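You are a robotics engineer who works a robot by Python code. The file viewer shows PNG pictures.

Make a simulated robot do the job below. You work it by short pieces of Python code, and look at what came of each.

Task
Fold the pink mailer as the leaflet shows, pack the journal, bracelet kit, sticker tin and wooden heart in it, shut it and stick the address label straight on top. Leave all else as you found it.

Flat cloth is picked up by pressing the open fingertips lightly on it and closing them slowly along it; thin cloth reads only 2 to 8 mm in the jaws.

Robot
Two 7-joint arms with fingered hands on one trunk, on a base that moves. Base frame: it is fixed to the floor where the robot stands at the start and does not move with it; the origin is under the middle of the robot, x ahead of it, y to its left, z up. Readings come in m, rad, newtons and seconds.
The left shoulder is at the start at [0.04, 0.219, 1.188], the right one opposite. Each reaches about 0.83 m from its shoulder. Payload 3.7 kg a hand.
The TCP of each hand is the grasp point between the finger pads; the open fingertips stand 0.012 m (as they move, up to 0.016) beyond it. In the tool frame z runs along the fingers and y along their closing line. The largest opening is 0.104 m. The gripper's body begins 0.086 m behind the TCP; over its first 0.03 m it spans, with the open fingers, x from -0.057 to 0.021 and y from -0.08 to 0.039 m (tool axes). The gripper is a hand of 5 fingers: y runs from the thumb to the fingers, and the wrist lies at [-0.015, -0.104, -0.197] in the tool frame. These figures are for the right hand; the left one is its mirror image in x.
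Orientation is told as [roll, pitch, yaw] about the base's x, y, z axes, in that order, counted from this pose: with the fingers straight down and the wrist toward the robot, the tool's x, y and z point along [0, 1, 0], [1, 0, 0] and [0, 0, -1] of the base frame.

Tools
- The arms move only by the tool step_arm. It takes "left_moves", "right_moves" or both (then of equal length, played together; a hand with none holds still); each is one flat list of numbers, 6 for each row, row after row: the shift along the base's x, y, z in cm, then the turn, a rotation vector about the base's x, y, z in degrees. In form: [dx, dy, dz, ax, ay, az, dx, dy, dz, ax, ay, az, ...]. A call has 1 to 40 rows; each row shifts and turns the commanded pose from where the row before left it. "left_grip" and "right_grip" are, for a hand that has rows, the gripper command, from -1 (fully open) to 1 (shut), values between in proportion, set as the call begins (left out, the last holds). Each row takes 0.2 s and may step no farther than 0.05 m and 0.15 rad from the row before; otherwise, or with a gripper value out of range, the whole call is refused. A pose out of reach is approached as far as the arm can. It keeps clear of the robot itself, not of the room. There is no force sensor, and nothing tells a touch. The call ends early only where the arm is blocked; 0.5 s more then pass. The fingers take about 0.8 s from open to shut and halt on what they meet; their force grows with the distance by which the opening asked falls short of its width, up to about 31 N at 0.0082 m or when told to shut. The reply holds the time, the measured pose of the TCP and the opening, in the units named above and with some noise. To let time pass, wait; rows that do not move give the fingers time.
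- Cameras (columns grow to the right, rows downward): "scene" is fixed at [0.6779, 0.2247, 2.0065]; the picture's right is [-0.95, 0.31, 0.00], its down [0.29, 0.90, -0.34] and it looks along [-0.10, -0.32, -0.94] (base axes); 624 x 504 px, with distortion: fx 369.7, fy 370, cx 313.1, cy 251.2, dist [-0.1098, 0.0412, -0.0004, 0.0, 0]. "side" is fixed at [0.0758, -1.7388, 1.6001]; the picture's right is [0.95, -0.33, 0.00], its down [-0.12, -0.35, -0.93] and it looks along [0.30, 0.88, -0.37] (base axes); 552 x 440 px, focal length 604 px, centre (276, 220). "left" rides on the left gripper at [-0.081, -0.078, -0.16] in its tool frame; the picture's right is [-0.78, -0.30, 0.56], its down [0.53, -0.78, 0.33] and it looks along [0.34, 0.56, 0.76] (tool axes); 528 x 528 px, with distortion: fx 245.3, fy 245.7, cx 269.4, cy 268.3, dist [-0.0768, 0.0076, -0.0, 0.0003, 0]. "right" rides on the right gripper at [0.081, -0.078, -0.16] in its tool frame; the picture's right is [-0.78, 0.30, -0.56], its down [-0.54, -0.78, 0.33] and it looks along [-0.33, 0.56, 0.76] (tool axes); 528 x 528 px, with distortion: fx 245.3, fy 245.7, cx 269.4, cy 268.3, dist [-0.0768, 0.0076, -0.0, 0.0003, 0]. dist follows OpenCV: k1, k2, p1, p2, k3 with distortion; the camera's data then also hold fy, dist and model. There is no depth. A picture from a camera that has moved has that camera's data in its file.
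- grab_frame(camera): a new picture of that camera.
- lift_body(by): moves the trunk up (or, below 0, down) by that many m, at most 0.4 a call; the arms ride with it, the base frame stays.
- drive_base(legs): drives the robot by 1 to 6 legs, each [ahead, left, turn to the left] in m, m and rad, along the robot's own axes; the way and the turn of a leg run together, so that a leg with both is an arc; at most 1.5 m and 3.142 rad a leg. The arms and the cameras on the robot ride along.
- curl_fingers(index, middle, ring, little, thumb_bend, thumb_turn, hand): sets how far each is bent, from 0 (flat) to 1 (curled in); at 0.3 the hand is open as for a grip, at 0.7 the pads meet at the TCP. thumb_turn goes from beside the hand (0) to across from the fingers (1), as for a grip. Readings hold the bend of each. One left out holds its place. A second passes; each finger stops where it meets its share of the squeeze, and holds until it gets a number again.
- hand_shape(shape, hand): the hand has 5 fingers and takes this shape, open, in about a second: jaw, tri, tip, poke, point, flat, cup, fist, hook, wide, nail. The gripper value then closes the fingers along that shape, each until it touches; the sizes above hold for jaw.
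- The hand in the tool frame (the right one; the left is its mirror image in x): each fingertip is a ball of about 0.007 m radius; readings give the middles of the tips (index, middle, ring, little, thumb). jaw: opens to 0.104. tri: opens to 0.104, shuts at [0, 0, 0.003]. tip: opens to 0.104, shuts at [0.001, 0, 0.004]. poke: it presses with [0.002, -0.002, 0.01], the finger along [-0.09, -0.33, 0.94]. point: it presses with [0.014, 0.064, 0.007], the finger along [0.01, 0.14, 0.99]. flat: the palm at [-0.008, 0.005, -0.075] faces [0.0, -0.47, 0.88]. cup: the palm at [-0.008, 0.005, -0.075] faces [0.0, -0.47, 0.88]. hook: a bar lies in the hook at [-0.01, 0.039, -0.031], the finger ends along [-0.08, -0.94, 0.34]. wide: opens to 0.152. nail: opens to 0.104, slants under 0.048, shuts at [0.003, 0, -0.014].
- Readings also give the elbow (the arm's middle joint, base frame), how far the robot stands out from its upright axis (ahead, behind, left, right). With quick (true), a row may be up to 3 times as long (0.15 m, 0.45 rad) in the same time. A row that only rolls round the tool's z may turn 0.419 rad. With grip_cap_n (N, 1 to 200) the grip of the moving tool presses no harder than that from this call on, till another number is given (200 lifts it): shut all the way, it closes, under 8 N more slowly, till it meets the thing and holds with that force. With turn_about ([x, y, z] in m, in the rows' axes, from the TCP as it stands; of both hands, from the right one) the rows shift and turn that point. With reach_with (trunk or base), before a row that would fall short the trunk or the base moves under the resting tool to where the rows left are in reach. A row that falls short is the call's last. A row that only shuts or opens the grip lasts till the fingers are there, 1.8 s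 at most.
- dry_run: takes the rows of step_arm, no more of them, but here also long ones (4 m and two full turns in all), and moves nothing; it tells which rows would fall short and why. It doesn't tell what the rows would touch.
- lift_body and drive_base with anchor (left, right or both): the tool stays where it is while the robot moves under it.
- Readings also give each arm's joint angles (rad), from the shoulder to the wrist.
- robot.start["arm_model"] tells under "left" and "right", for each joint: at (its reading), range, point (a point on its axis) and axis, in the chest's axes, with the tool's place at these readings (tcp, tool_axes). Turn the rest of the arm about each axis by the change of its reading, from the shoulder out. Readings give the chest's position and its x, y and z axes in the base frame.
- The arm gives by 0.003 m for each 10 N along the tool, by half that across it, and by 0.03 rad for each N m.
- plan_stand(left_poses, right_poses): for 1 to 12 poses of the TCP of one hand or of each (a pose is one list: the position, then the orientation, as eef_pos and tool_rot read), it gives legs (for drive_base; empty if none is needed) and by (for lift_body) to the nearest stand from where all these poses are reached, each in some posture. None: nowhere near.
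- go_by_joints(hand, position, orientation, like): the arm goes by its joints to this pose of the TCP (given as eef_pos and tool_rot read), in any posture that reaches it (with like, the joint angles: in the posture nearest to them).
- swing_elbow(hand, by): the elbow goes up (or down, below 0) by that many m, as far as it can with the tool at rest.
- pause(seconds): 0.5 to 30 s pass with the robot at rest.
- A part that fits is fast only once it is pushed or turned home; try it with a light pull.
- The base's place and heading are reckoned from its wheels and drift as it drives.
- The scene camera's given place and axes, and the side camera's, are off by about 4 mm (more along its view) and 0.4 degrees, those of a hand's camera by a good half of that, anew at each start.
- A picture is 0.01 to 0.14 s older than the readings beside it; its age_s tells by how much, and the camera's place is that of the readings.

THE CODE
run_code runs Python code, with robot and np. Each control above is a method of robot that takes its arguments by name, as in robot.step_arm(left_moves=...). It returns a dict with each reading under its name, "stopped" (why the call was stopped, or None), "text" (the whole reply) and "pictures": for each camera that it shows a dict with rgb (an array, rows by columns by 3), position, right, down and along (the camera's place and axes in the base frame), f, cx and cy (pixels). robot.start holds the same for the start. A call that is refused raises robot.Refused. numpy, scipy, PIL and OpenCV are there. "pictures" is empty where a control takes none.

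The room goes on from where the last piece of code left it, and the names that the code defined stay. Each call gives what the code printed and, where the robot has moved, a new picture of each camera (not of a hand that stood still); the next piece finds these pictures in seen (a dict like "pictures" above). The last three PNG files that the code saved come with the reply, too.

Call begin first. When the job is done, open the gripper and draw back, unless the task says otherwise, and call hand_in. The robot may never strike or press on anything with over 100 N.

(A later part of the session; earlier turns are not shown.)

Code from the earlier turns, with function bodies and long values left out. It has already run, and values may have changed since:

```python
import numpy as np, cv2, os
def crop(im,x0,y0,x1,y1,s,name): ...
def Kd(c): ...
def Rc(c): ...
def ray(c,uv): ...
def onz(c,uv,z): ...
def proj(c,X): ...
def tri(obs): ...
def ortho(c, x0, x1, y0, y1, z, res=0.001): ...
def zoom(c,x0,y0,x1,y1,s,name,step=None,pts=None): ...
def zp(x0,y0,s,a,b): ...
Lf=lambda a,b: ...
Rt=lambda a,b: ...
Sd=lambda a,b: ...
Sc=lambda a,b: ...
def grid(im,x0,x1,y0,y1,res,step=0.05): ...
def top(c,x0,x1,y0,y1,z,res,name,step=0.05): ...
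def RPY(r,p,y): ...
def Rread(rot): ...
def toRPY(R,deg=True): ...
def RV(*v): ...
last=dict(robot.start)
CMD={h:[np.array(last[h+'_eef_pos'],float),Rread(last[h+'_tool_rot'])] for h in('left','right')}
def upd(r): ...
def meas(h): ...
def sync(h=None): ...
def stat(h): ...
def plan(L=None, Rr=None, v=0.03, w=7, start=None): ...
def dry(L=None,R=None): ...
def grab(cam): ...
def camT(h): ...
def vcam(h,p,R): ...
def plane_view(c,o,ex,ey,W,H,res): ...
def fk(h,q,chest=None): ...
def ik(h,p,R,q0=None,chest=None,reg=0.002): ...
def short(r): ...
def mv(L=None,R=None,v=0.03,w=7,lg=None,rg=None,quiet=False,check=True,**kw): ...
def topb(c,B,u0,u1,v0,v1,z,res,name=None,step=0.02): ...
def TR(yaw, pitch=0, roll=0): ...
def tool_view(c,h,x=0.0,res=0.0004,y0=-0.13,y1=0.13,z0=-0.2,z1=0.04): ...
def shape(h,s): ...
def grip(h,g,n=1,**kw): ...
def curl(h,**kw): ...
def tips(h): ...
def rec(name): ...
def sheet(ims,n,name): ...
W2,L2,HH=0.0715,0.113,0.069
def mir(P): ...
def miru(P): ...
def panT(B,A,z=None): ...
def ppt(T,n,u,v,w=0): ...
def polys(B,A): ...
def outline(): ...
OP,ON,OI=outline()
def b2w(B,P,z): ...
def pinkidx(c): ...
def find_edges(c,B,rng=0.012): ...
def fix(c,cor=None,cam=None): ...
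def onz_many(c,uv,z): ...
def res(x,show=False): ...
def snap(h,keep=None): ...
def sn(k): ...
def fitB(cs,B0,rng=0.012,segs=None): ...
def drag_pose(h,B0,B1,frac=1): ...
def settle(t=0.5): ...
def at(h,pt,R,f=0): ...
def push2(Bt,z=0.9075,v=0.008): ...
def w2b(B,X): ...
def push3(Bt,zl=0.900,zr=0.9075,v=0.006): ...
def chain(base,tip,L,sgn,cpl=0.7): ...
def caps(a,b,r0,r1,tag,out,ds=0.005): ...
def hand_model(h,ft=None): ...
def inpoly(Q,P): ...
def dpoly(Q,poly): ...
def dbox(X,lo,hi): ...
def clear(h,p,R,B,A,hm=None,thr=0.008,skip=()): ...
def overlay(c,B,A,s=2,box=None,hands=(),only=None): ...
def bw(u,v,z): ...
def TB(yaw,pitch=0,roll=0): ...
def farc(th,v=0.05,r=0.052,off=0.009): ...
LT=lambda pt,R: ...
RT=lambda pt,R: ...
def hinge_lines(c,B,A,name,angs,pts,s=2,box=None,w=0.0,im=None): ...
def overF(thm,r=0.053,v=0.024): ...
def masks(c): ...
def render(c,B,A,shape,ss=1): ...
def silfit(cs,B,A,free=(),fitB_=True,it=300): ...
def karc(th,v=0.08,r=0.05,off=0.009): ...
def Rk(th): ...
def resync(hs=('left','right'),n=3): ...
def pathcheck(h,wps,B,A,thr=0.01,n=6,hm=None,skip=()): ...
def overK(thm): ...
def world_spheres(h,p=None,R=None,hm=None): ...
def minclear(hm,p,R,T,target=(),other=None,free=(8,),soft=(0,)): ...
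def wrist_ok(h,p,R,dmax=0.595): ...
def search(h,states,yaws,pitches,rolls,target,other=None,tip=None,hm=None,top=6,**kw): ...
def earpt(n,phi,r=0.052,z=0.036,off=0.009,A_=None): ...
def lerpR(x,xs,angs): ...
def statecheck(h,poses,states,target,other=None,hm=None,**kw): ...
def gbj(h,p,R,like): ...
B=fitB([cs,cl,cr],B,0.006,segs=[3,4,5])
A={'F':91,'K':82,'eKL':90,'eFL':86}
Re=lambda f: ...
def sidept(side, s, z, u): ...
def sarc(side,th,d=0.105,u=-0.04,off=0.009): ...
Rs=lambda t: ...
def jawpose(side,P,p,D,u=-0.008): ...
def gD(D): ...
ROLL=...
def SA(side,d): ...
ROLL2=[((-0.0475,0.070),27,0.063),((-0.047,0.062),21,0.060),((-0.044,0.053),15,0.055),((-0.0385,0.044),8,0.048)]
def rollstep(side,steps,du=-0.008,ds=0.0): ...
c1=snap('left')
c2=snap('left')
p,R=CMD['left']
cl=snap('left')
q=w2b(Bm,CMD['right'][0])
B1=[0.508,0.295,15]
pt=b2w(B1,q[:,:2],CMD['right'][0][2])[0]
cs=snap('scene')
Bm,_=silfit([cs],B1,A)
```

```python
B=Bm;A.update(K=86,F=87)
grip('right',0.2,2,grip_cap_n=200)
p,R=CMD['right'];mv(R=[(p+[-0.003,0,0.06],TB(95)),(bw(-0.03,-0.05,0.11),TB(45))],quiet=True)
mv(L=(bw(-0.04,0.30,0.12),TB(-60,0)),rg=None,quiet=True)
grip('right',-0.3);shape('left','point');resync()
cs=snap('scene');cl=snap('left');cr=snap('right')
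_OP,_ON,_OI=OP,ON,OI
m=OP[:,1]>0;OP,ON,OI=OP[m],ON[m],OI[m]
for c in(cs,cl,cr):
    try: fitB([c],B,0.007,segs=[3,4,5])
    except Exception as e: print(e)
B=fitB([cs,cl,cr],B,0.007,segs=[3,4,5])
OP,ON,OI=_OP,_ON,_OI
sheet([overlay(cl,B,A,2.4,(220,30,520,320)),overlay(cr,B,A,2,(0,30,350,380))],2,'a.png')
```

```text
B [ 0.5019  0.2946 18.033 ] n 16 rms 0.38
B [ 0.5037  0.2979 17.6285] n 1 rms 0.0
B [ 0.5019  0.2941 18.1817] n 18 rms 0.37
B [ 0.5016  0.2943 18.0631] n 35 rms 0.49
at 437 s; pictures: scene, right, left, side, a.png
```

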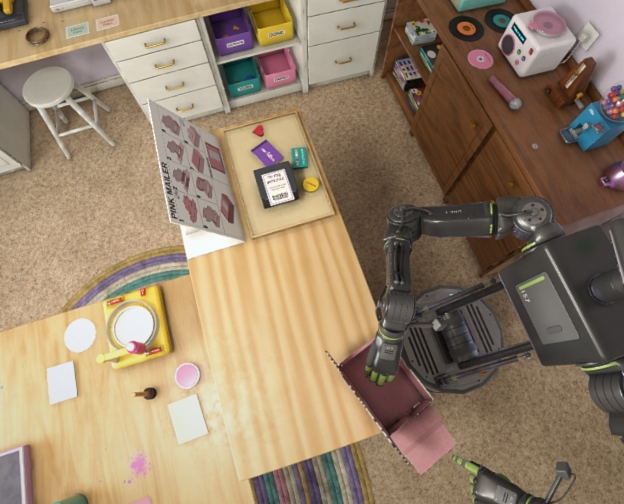

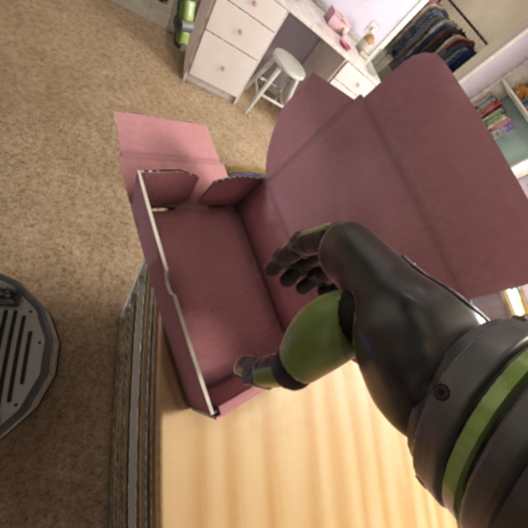

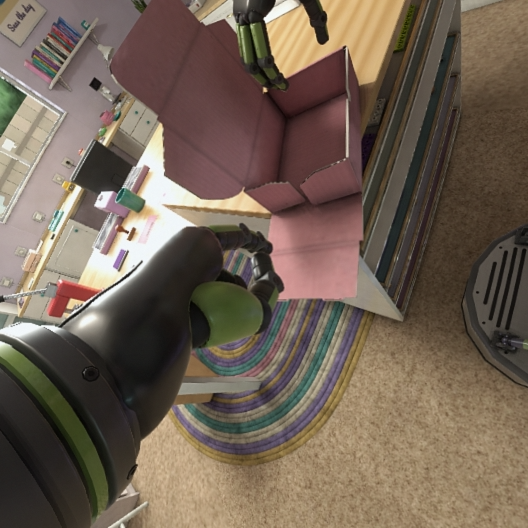

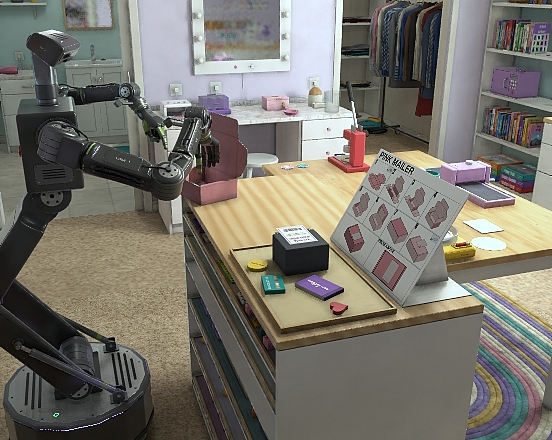

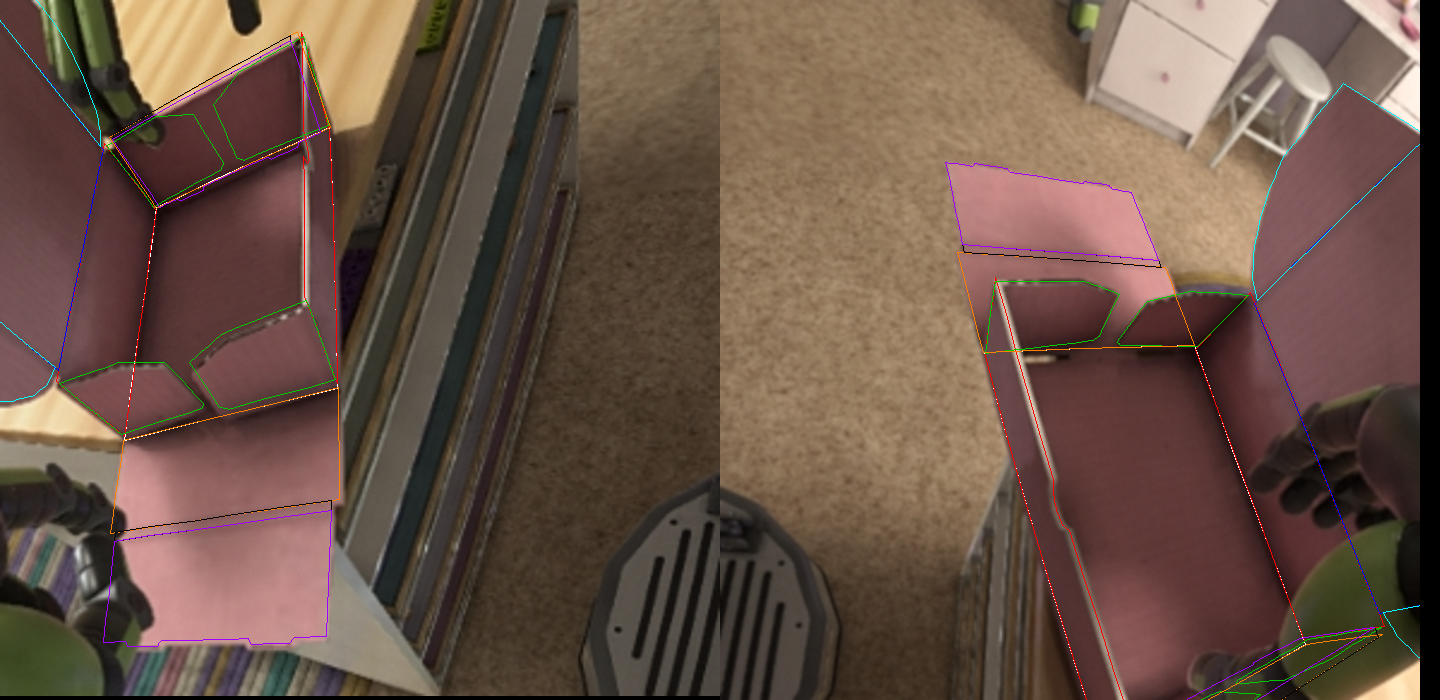

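```python
A.update(F=86,eFL=84)
Rh=TB(35)
W=[(bw(-0.008,-0.03,0.10),Rh),(bw(-0.008,-0.03,0.022),Rh)]
pathcheck('right',W,B,A)
mv(R=W,quiet=True);mv(R=(bw(-0.009,-0.031,0.007),Rh),v=0.005);print(w2b(B,tips('right')))
oth=world_spheres('right')
Rs=lambda t:lerpR(t,[0,40,95],[(-62,-76,0),(-70,-62,0),(-80,-45,0)])
W=[LT(bw(-0.04,0.31,0.05),TB(-65,-50)),LT(bw(-0.05,0.30,-0.04),Rs(0)),LT(sarc('L',-12),Rs(0))]
pathcheck('left',W,B,A)
ts=np.linspace(-6,95,18);P=[LT(sarc('L',t),Rs(t)) for t in ts]
statecheck('left',P,[{**A,'oL':min(max(t,0),90),'sL':max(t-90,0)*3} for t in ts],['iL'],oth)
dry(L=W+P[::3]);print(last['left_joint angles'])
mv(L=W);print(last['left_joint angles'])
mv(L=P,v=0.015);print(w2b(B,tips('left')[0]),last['left_fingertips'][0]);stat('right')
c2=snap('right')
mv(L=[LT(sarc('L',t),Rs(t)) for t in(80,65,50,35)]+[LT(bw(-0.04,0.27,0.10),TB(-85,-45))],v=0.02,quiet=True)
shape('left','jaw');grip('left',0.0);settle();print(last['left_fingertips'],last['left_joint angles'])
cr=snap('right');cl=snap('left');A.update(oL=57,sL=2,iL=2)
sheet([overlay(c2,B,{**A,'oL':90,'sL':8,'iL':8},2.4,(0,0,298,290)),overlay(cr,B,A,2.4,(0,0,298,290)),overlay(cl,B,A,2,(130,50,480,400))],2,'a.png')
```

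```text
right near: {}
right pos [0.5032 0.2623 0.9145] rpy [-0.1 -0.4 53.3] err mm [0.6 0.3 5. ] deg [ 0.3 -0.3  0.2] w 0.0659 elb [0.3038, -0.073, 1.0287]
[[ 0.0216 -0.0021  0.0082]
 [ 0.03   -0.0169  0.0083]
 [ 0.041  -0.0305  0.012 ]
 [ 0.0497 -0.0409  0.0248]
 [-0.0425 -0.0554  0.0085]]
left near: {}
[(19, 'iL:index'), (8, 'iL:index'), (8, 'iL:index'), (9, 'iL:index'), (10, 'iL:index'), (10, 'iL:index'), (10, 'iL:index'), (11, 'iL:index'), (11, 'iL:index'), (11, 'iL:index'), (12, 'iL:index'), (12, 'iL:index'), (12, 'iL:index'), (13, 'iL:index'), (13, 'iL:index'), (13, 'iL:index'), (13, 'iL:index'), (14, 'iL:index')]
left hand would fall short: row 3, 4, 5, 6, 7, 8, 9, 10 (row 3: joint 2, 3 at its end (1 is at the shoulder); short by 0.093 m and 0.401 rad; another posture of the arm reaches the last pose; with reach_with the robot looks for a place from which the rows are in reach)
left fingertips at the last pose, as now bent (base frame): [[0.423, 0.409, 1.006], [0.399, 0.498, 0.992], [0.409, 0.511, 0.994], [0.417, 0.52, 0.996], [0.4, 0.443, 1.001]]
[1.775, 1.59, -1.62, 2.164, 1.766, -1.065, -0.185]
DRY ['left hand would fall short: row 9, 10, 11, 12, 13, 14, 15 (row 9: joint 2, 3 at its end (1 is at the shoulder); short by 0.012 m and 0.052 rad; another posture of the arm reaches the last pose; with reach_with the robot looks for a place from which the rows are in reach)']
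Traceback (most recent call last):
  File "code70", line 14, in <module>
    mv(L=W);print(last['left_joint angles'])
    ~~^^^^^
  File "code8", line 36, in mv
    raise RuntimeError('would fall short')
RuntimeError: would fall short
at 439 s; pictures: scene, right, side
```

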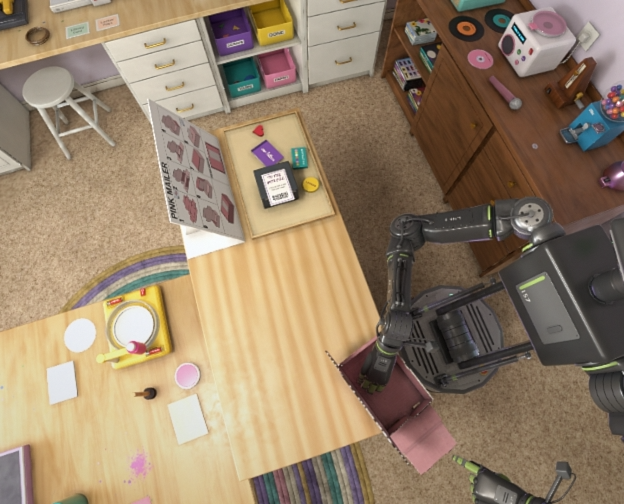

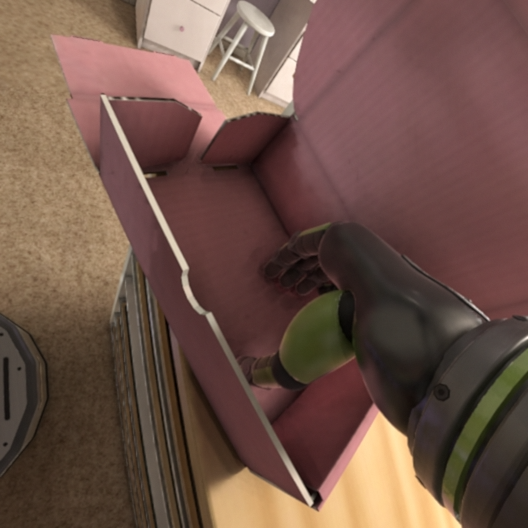

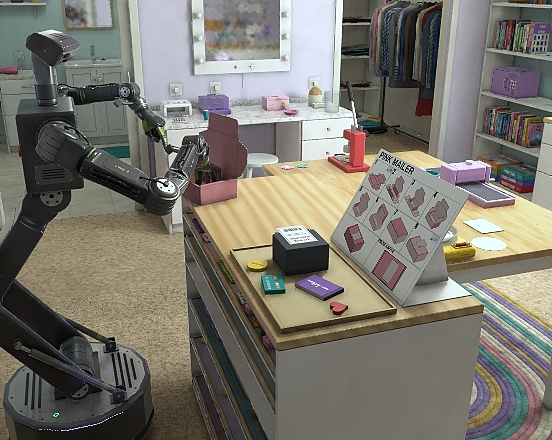

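```python
r=upd(robot.swing_elbow(hand='left',by=-0.15));print(r['stopped'],last['left_joint angles'],last['left_elbow']);stat('left')
dry(L=W+P[::3])
```

```text
None [1.784, 1.587, -1.611, 2.161, 1.775, -1.079, -0.182] [0.0519, 0.7885, 1.173]
left pos [0.3741 0.5684 1.0189] rpy [ -0.1  -0.1 -42.6] err mm [-0.4  0.1  0.2] deg [-0.1 -0.1 -0. ] w 0.0961 elb [0.0519, 0.7885, 1.173]
left hand would fall short: row 3, 4, 5, 6, 7, 8, 9, 10 (row 3: joint 2, 3 at its end (1 is at the shoulder); short by 0.09 m and 0.384 rad; another posture of the arm reaches the last pose; with reach_with the robot looks for a place from which the rows are in reach)
left fingertips at the last pose, as now bent (base frame): [[0.423, 0.409, 1.006], [0.399, 0.498, 0.992], [0.409, 0.511, 0.994], [0.417, 0.52, 0.996], [0.4, 0.443, 1.001]]
at 441 s; pictures: scene, side
```

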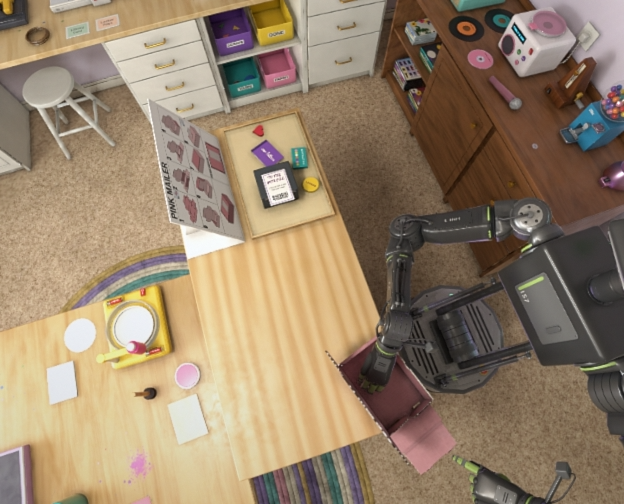

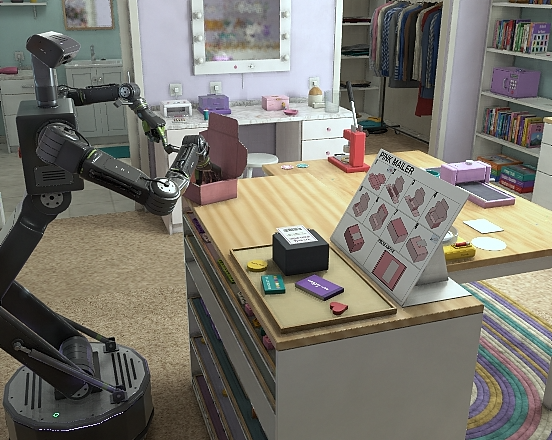

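```python
for pre in ([([0.50,0.66,1.02],TR(-42,-10)),([0.50,0.66,0.95],TR(-45,-45))],[([0.50,0.66,1.0],TR(-42,-40))]):
    pathcheck('left',pre+W,B,A);dry(L=pre+W+P[::3])
```

```text
left near: {}
every row is in reach
left fingertips at the last pose, as now bent (base frame): [[0.423, 0.409, 1.006], [0.399, 0.498, 0.992], [0.409, 0.511, 0.994], [0.417, 0.52, 0.996], [0.4, 0.443, 1.0]]
left near: {}
every row is in reach
left fingertips at the last pose, as now bent (base frame): [[0.423, 0.409, 1.006], [0.399, 0.498, 0.992], [0.409, 0.511, 0.994], [0.418, 0.519, 0.996], [0.4, 0.443, 1.001]]
at 441 s; pictures: scene, side
```

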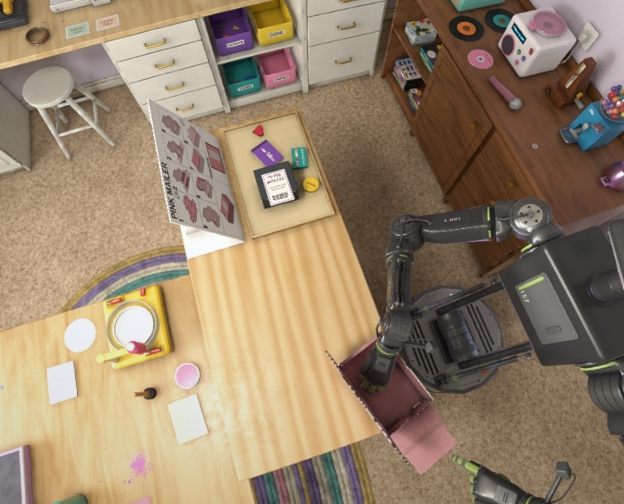

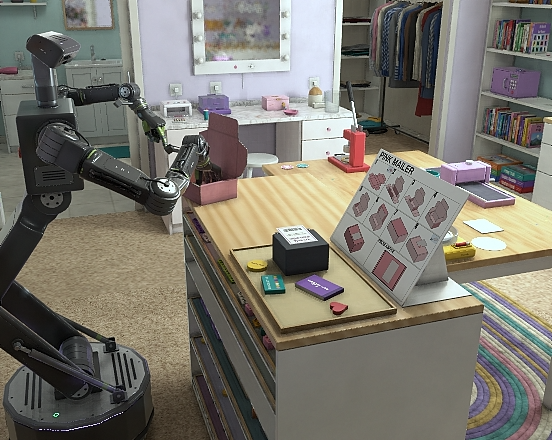

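```python
mv(L=[([0.50,0.66,1.02],TR(-42,-10)),([0.50,0.66,0.95],TR(-45,-45))]+W);print(last['left_joint angles'])
mv(L=P,v=0.015);print(w2b(B,tips('left')[0]),last['left_fingertips'][0]);stat('right')
c2=snap('right')
mv(L=[LT(sarc('L',t),Rs(t)) for t in(80,65,50,35)]+[LT(bw(-0.04,0.27,0.10),TB(-85,-45))],v=0.02,quiet=True)
shape('left','jaw');grip('left',0.0);settle();print(last['left_fingertips'],last['left_joint angles'])
cr=snap('right');cl=snap('left');A.update(oL=57,sL=2,iL=2)
sheet([overlay(c2,B,{**A,'oL':90,'sL':8,'iL':8},2.4,(0,0,298,290)),overlay(cr,B,A,2.4,(0,0,298,290)),overlay(cl,B,A,2,(130,50,480,400))],2,'a.png')
```

```text
left pos [0.3972 0.5052 0.811 ] rpy [ -0.7 -76.  -43.1] err mm [ 1.  -0.7  1. ] deg [-0.1  0.1  0.2] w 0.0961 elb [0.0035, 0.5484, 0.8688]
[-0.173, 0.213, 0.375, 1.339, 2.349, -1.363, -2.005]
left pos [0.4209 0.4345 0.9641] rpy [ -0.1 -44.9 -61.5] err mm [ 0.6 -0.3  1.6] deg [0.1 0.1 0.4] w 0.0001 elb [0.0578, 0.702, 0.9538]
[[-0.038   0.1121  0.1051]] [-0.013, 0.0623, 0.0007]
right pos [0.5033 0.2636 0.9146] rpy [-0.2 -0.2 53.3] err mm [0.7 1.6 5.1] deg [ 0.1 -0.3  0.2] w 0.0681 elb [0.3061, -0.0706, 1.0283]
[[-0.0062, 0.0326, 0.0035], [0.0111, 0.0332, 0.0043], [0.0269, 0.0338, 0.0002], [0.0418, 0.0359, -0.0141], [0.001, -0.0341, 0.0026]] [-0.197, 0.911, 0.386, 1.686, 2.313, -1.34, -1.347]
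at 461 s; pictures: scene, left, side, a.png
```

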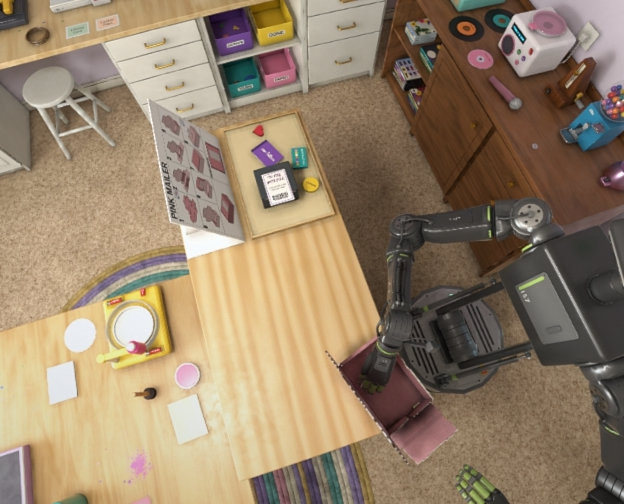

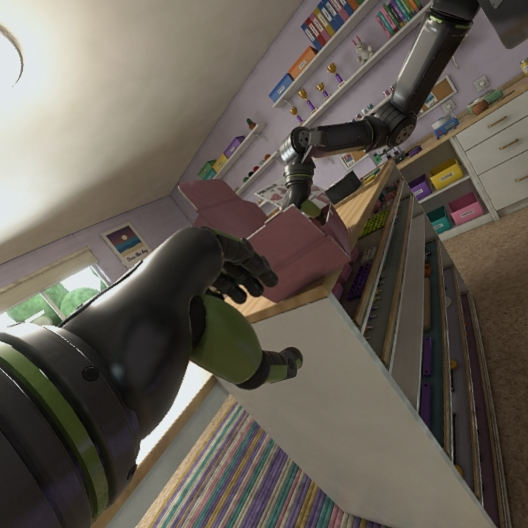

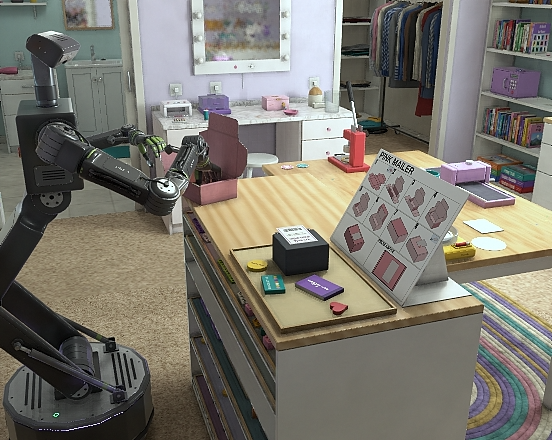

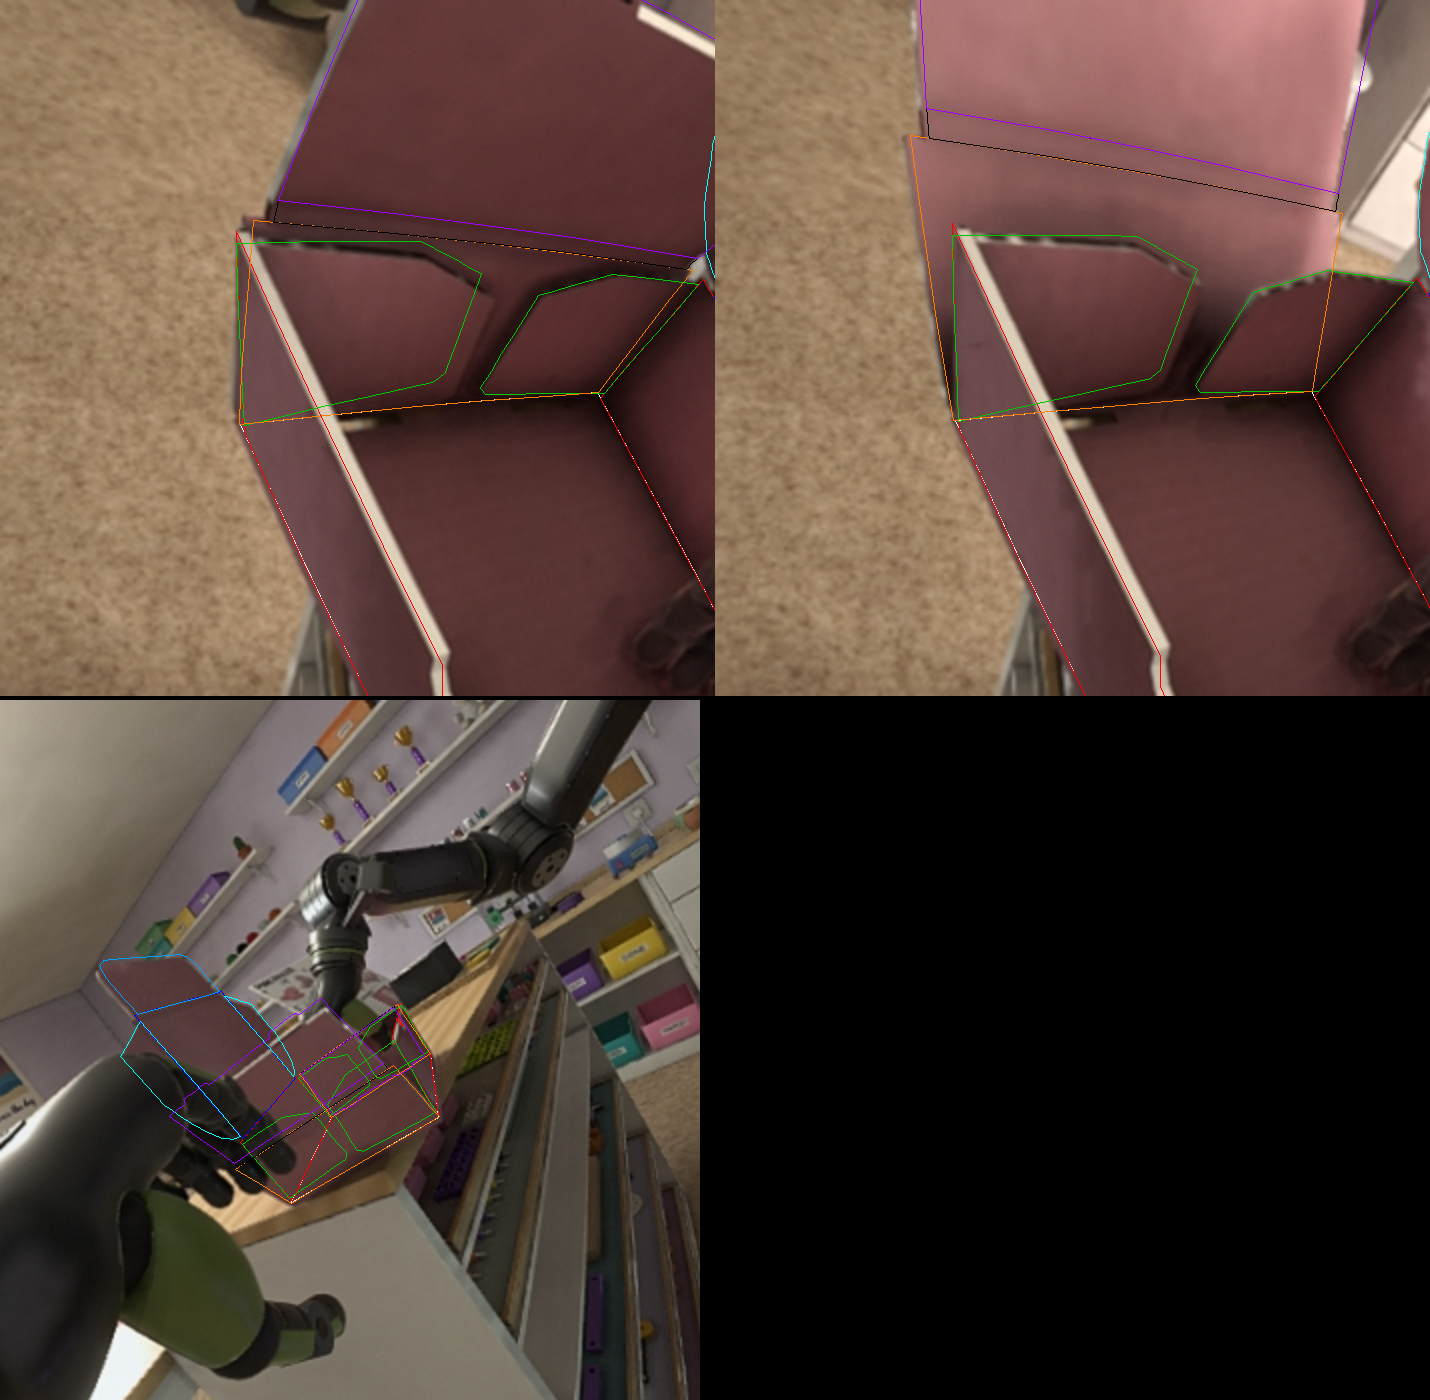

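```python
P=[jawpose('L',x,p,0.067,-0.010) for x,p,_ in ROLL]
pathcheck('left',P[:1],B,A)
statecheck('left',P,[SA('L',d) for _,_,d in ROLL],['iL','oL'],oth,free=(8,9,10,12),soft=(0,1,2,4))
dry(L=P)
mv(L=P[0]);mv(L=P[1:8],v=0.008,w=3)
mv(L=P[8:],v=0.006,w=3);c2=snap('right');r2=snap('left');stat('right')
print(w2b(B,tips('left')),last['left_joint angles'])
sheet([overlay(c2,B,SA('L',ROLL[-1][2]),2.4,(0,0,298,290),only=['oL','iL']),overlay(r2,None,{},2,(130,100,480,450))],2,'a.png')
```

```text
left near: {}
[(93, 'table:itip'), (19, 'iL:middle'), (5, 'iL:middle'), (7, 'iL:middle'), (7, 'iL:middle'), (9, 'iL:middle'), (9, 'iL:middle'), (9, 'iL:middle'), (0, 'eFL:ttip'), (-2, 'eFL:ttip'), (-2, 'eFL:ttip')]
every row is in reach
left fingertips at the last pose, as now bent (base frame): [[0.467, 0.352, 0.979], [0.483, 0.357, 0.979], [0.498, 0.364, 0.983], [0.511, 0.373, 0.995], [0.455, 0.408, 0.944]]
left pos [0.4236 0.5072 0.9443] rpy [ -0.4 -59.8 -71.2] err mm [ 2.3 -1.   0. ] deg [0.2 0.3 0.4] w 0.0522 elb [0.0786, 0.6731, 0.9314]
left pos [0.4599 0.3983 0.9916] rpy [  0.1 -44.1 -71.7] err mm [2.5 0.7 1.7] deg [-0.1 -0.1  0.3] w 0.0518 elb [0.1416, 0.6884, 0.9653]
left pos [0.4648 0.3817 0.9657] rpy [  0.2 -32.5 -71.7] err mm [ 2.6 -1.1  1.5] deg [ 0.1 -0.1  0.3] w 0.0522 elb [0.1696, 0.6901, 0.9801]
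right pos [0.5036 0.2625 0.915 ] rpy [-0.2 -0.3 53.5] err mm [1.  0.5 5.5] deg [ 0.1 -0.4  0.4] w 0.069 elb [0.3042, -0.0695, 1.027]
[[-0.014   0.0651  0.0777]
 [ 0.0028  0.0638  0.0789]
 [ 0.0191  0.066   0.0813]
 [ 0.034   0.072   0.0945]
 [-0.007   0.1219  0.0427]] [0.508, 0.787, -0.398, 1.843, 1.782, -1.031, -0.824]
at 468 s; pictures: scene, right, left, side, a.png
```

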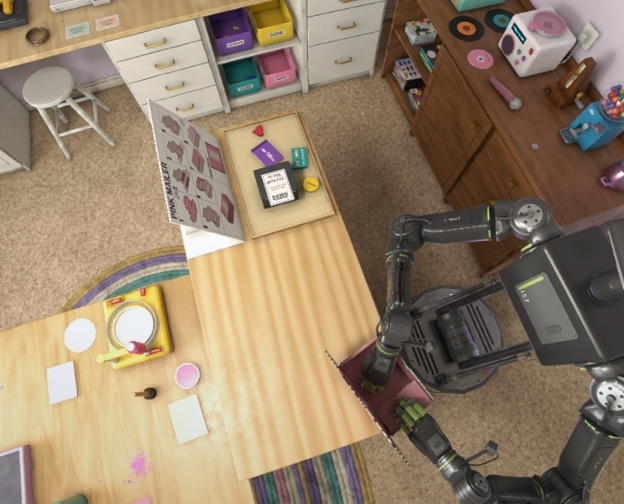

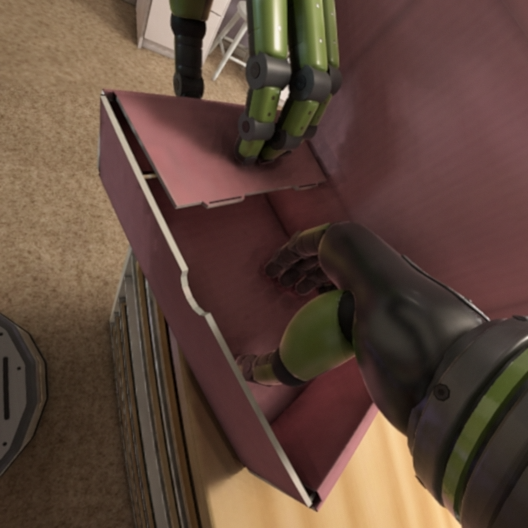

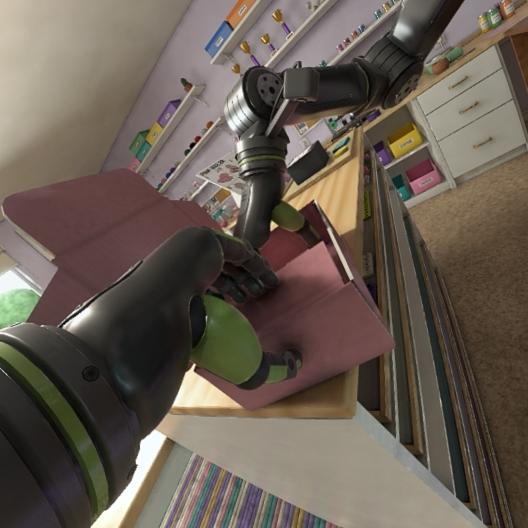

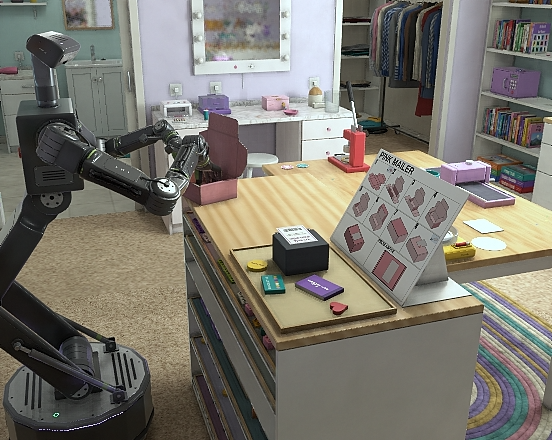

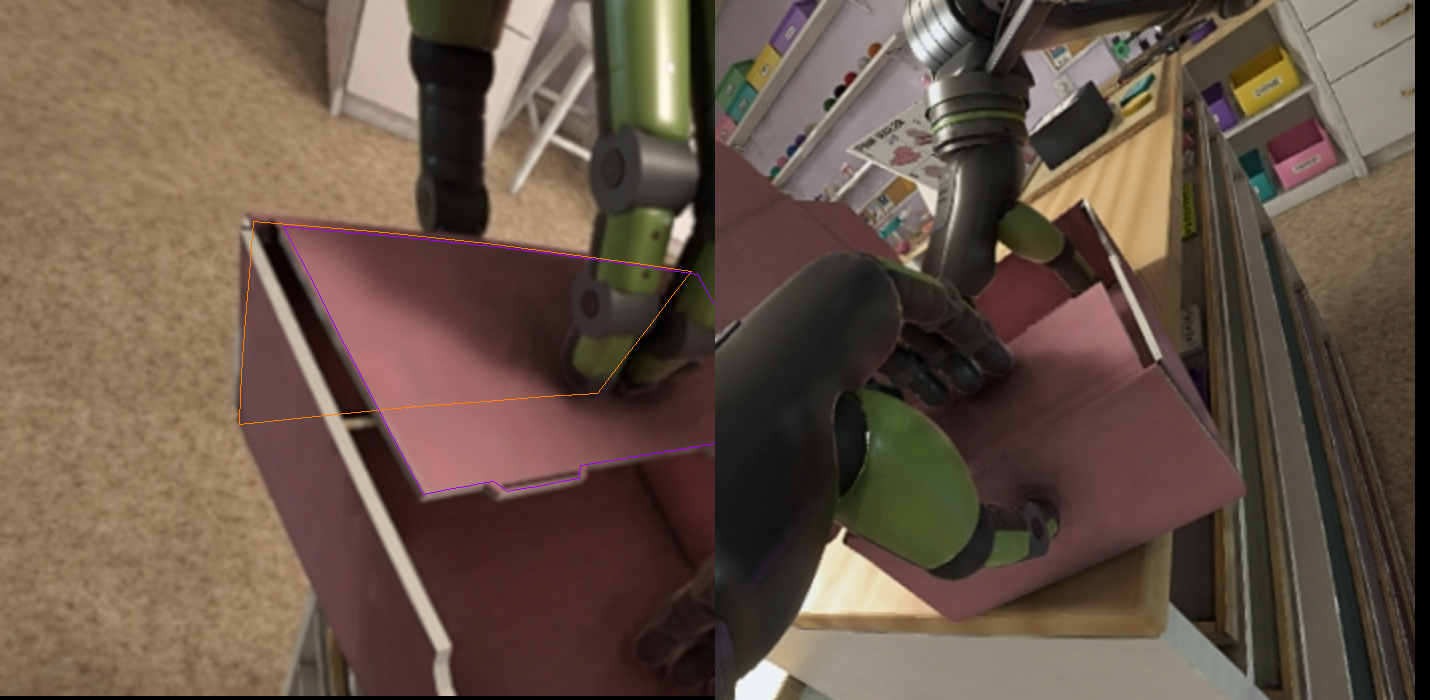

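```python
rollstep('L',ROLL2[1:],-0.010,0.001)
rollstep('L',[((-0.032,0.037),3,0.041),((-0.026,0.035),0,0.035),((-0.021,0.036),0,0.030)],-0.010,0.001);stat('left')
c1=snap('right')
rollstep('L',[((-0.0155,0.0375),0,0.023),((-0.0135,0.038),0,0.018)],-0.010,0.001);stat('left')
c2=snap('right')
sheet([overlay(c1,None,{},4,(80,70,280,250)),overlay(c2,None,{},4,(80,70,280,250))],2,'a.png')
```

```text
(-0.047, 0.062) mid s,z -0.0441 0.0648 idx -0.0425 thumb 0.0096 0.0455 0.0433
(-0.044, 0.053) mid s,z -0.0421 0.0562 idx -0.042 thumb 0.0091 0.0438 0.0395
(-0.0385, 0.044) mid s,z -0.0386 0.0465 idx -0.0379 thumb 0.0096 0.0412 0.0361
(-0.032, 0.037) mid s,z -0.0339 0.0403 idx -0.0326 thumb 0.0087 0.04 0.0312
(-0.026, 0.035) mid s,z -0.0254 0.0386 idx -0.0238 thumb 0.0074 0.0399 0.0219
(-0.021, 0.036) mid s,z -0.0238 0.037 idx -0.0225 thumb 0.0069 0.0379 0.0197
left pos [0.4615 0.393  0.9409] rpy [  0.5  -0.1 -71.9] err mm [ 2.9 -0.9 -0.4] deg [ 0.  -0.5  0. ] w 0.0197 elb [0.2336, 0.6763, 1.0267]
(-0.0155, 0.0375) mid s,z -0.021 0.0386 idx -0.0205 thumb 0.0073 0.0394 0.0158
(-0.0135, 0.038) mid s,z -0.0217 0.0387 idx -0.0204 thumb 0.0056 0.0411 0.0155
left pos [0.4586 0.3932 0.944 ] rpy [  0.3  -0.2 -72.3] err mm [ 0.5 -2.1  0.7] deg [-0.1 -0.3 -0.4] w 0.0155 elb [0.233, 0.6791, 1.0305]
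at 477 s; pictures: scene, left, side, a.png
```

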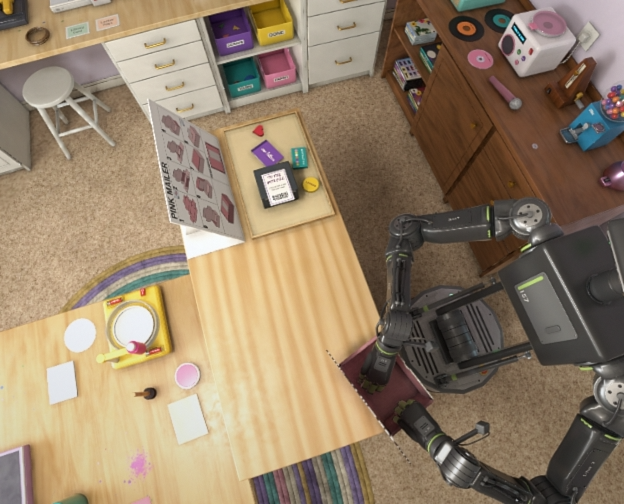

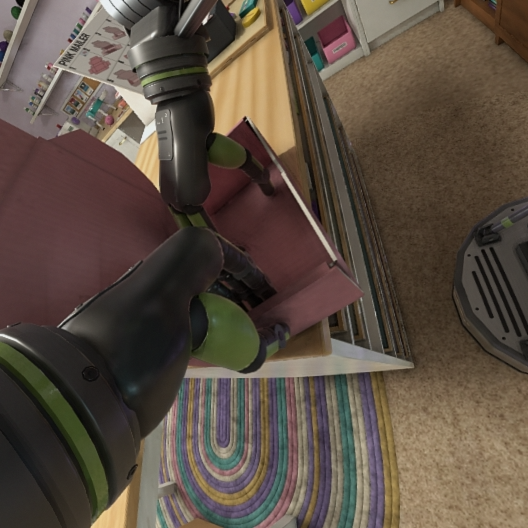

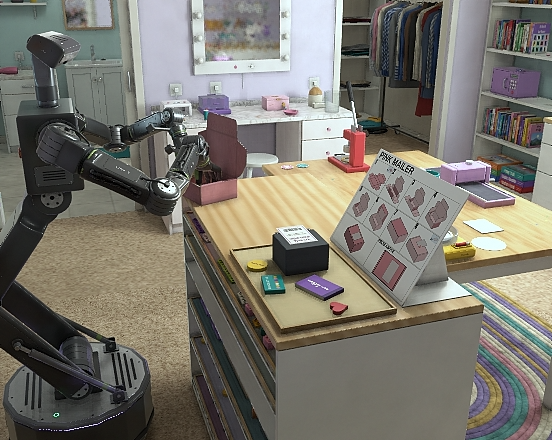

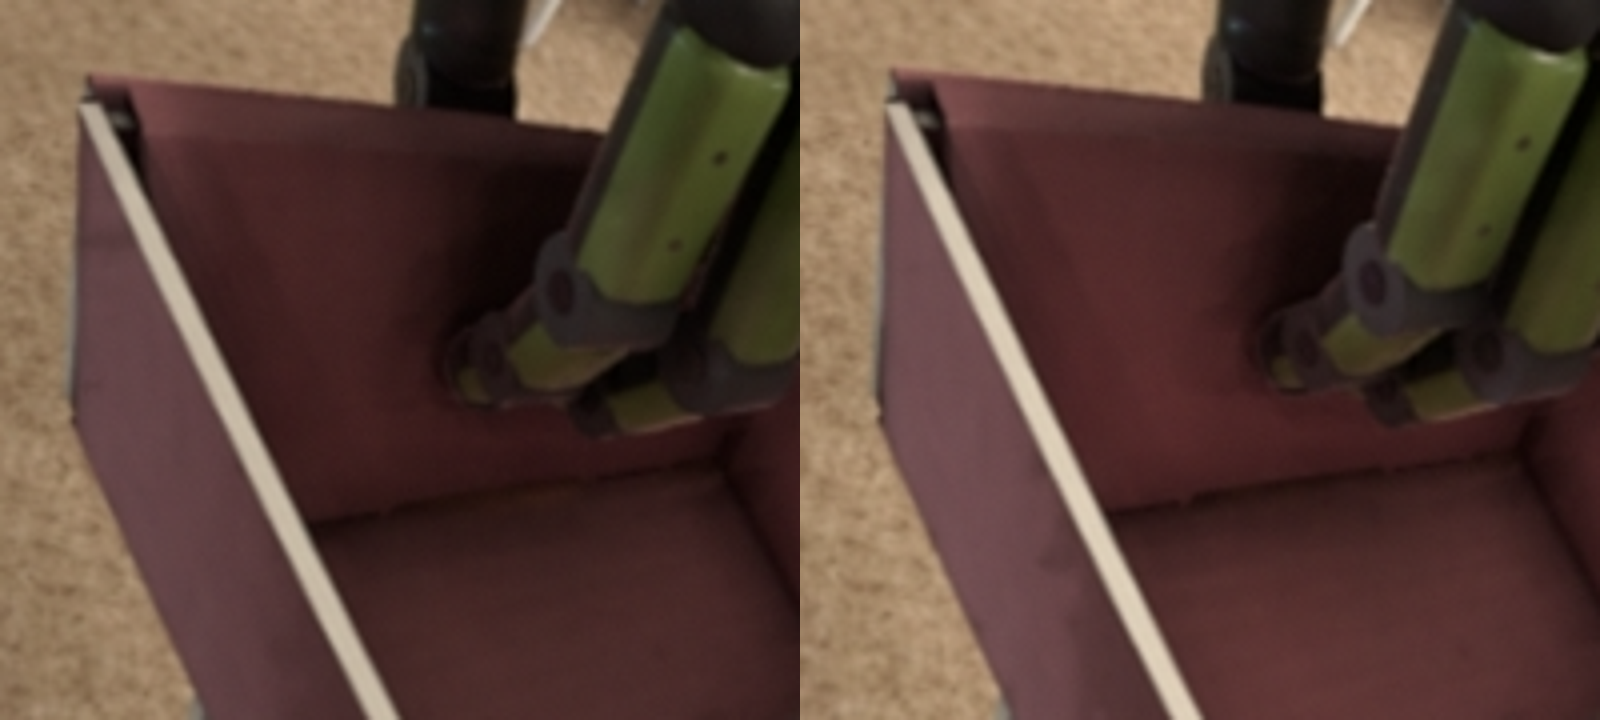

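```python
rollstep('L',[((-0.0135,0.042),0,0.018)],-0.010,0.001);stat('left')
c1=snap('right');stat('right')
overlay(c1,None,{},4,(80,70,280,250)).save('a.png')
```

```text
(-0.0135, 0.042) mid s,z -0.0177 0.0436 idx -0.0169 thumb 0.0069 0.0444 0.014
left pos [0.4594 0.3953 0.9474] rpy [  0.2  -0.2 -72.1] err mm [1.3 0.  0.1] deg [-0.1 -0.3 -0.2] w 0.014 elb [0.2366, 0.6755, 1.0312]
right pos [0.5026 0.2625 0.9166] rpy [-0.2 -0.8 53.3] err mm [-0.   0.5  7.1] deg [ 0.5 -0.6  0.3] w 0.0662 elb [0.3014, -0.0729, 1.0273]
at 479 s; pictures: scene, left, side, a.png
```

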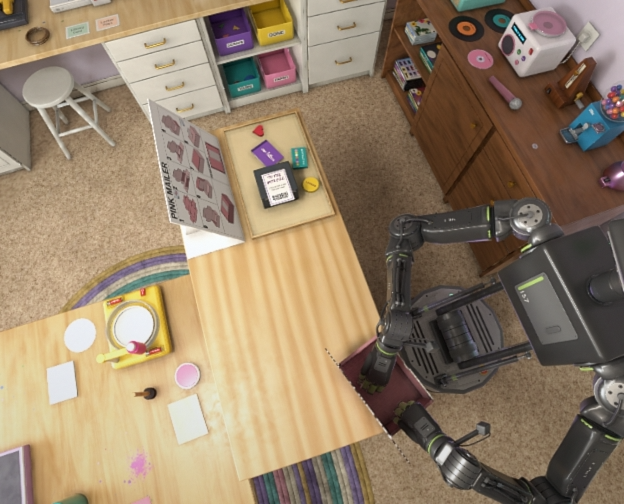

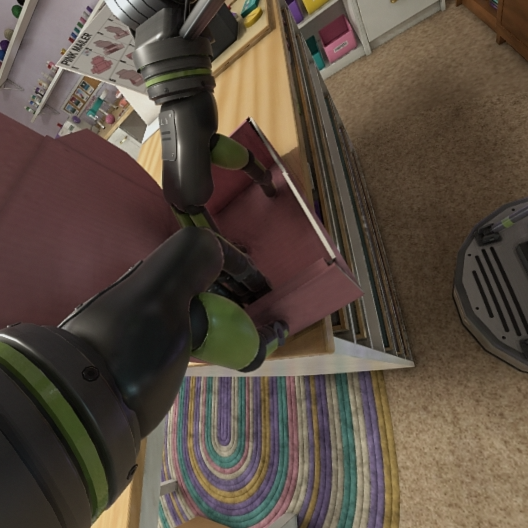

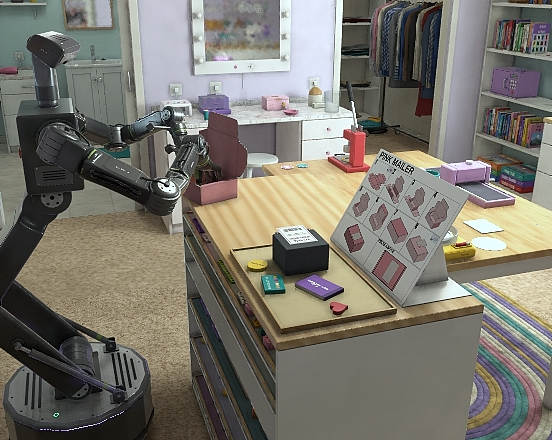

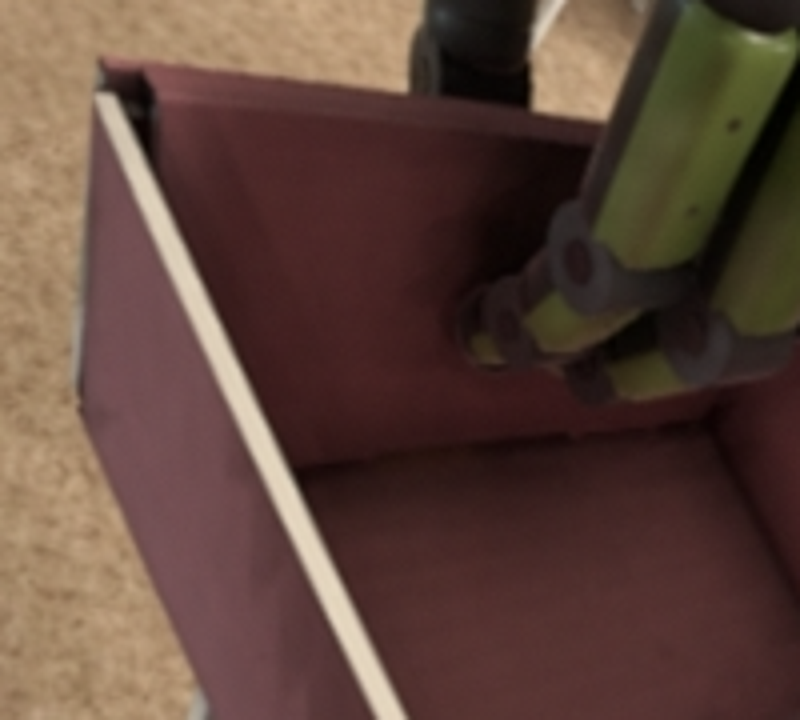

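```python
def gap(side):
    h='left' if side=='L' else 'right';t=w2b(B,tips(h));sg=1 if side=='L' else -1
    print('mid s,z',round(sg*t[1,1]-L2,4),round(t[1,2]+.0012,4),'idx',round(sg*t[0,1]-L2,4),'thumb',round(sg*t[4,1]-L2,4),round(t[4,2]+.0012,4),last[h+'_grip_width'])
grip('left',1,3);settle();gap('L');stat('left');stat('right')
c1=snap('right')
overlay(c1,None,{},4,(80,70,280,250)).save('a.png')
```

```text
mid s,z -0.015 0.0432 idx -0.0146 thumb 0.0037 0.045 0.0089
left pos [0.4602 0.3951 0.9482] rpy [  0.3  -0.1 -72.2] err mm [ 2.1 -0.2  0.9] deg [ 0.1 -0.3 -0.3] w 0.0089 elb [0.2366, 0.6755, 1.0312]
right pos [0.5053 0.2633 0.917 ] rpy [-0.1 -0.9 52.9] err mm [2.7 1.3 7.5] deg [ 0.7 -0.6 -0.1] w 0.0719 elb [0.3003, -0.0721, 1.0314]
at 481 s; pictures: scene, right, left, side, a.png
```

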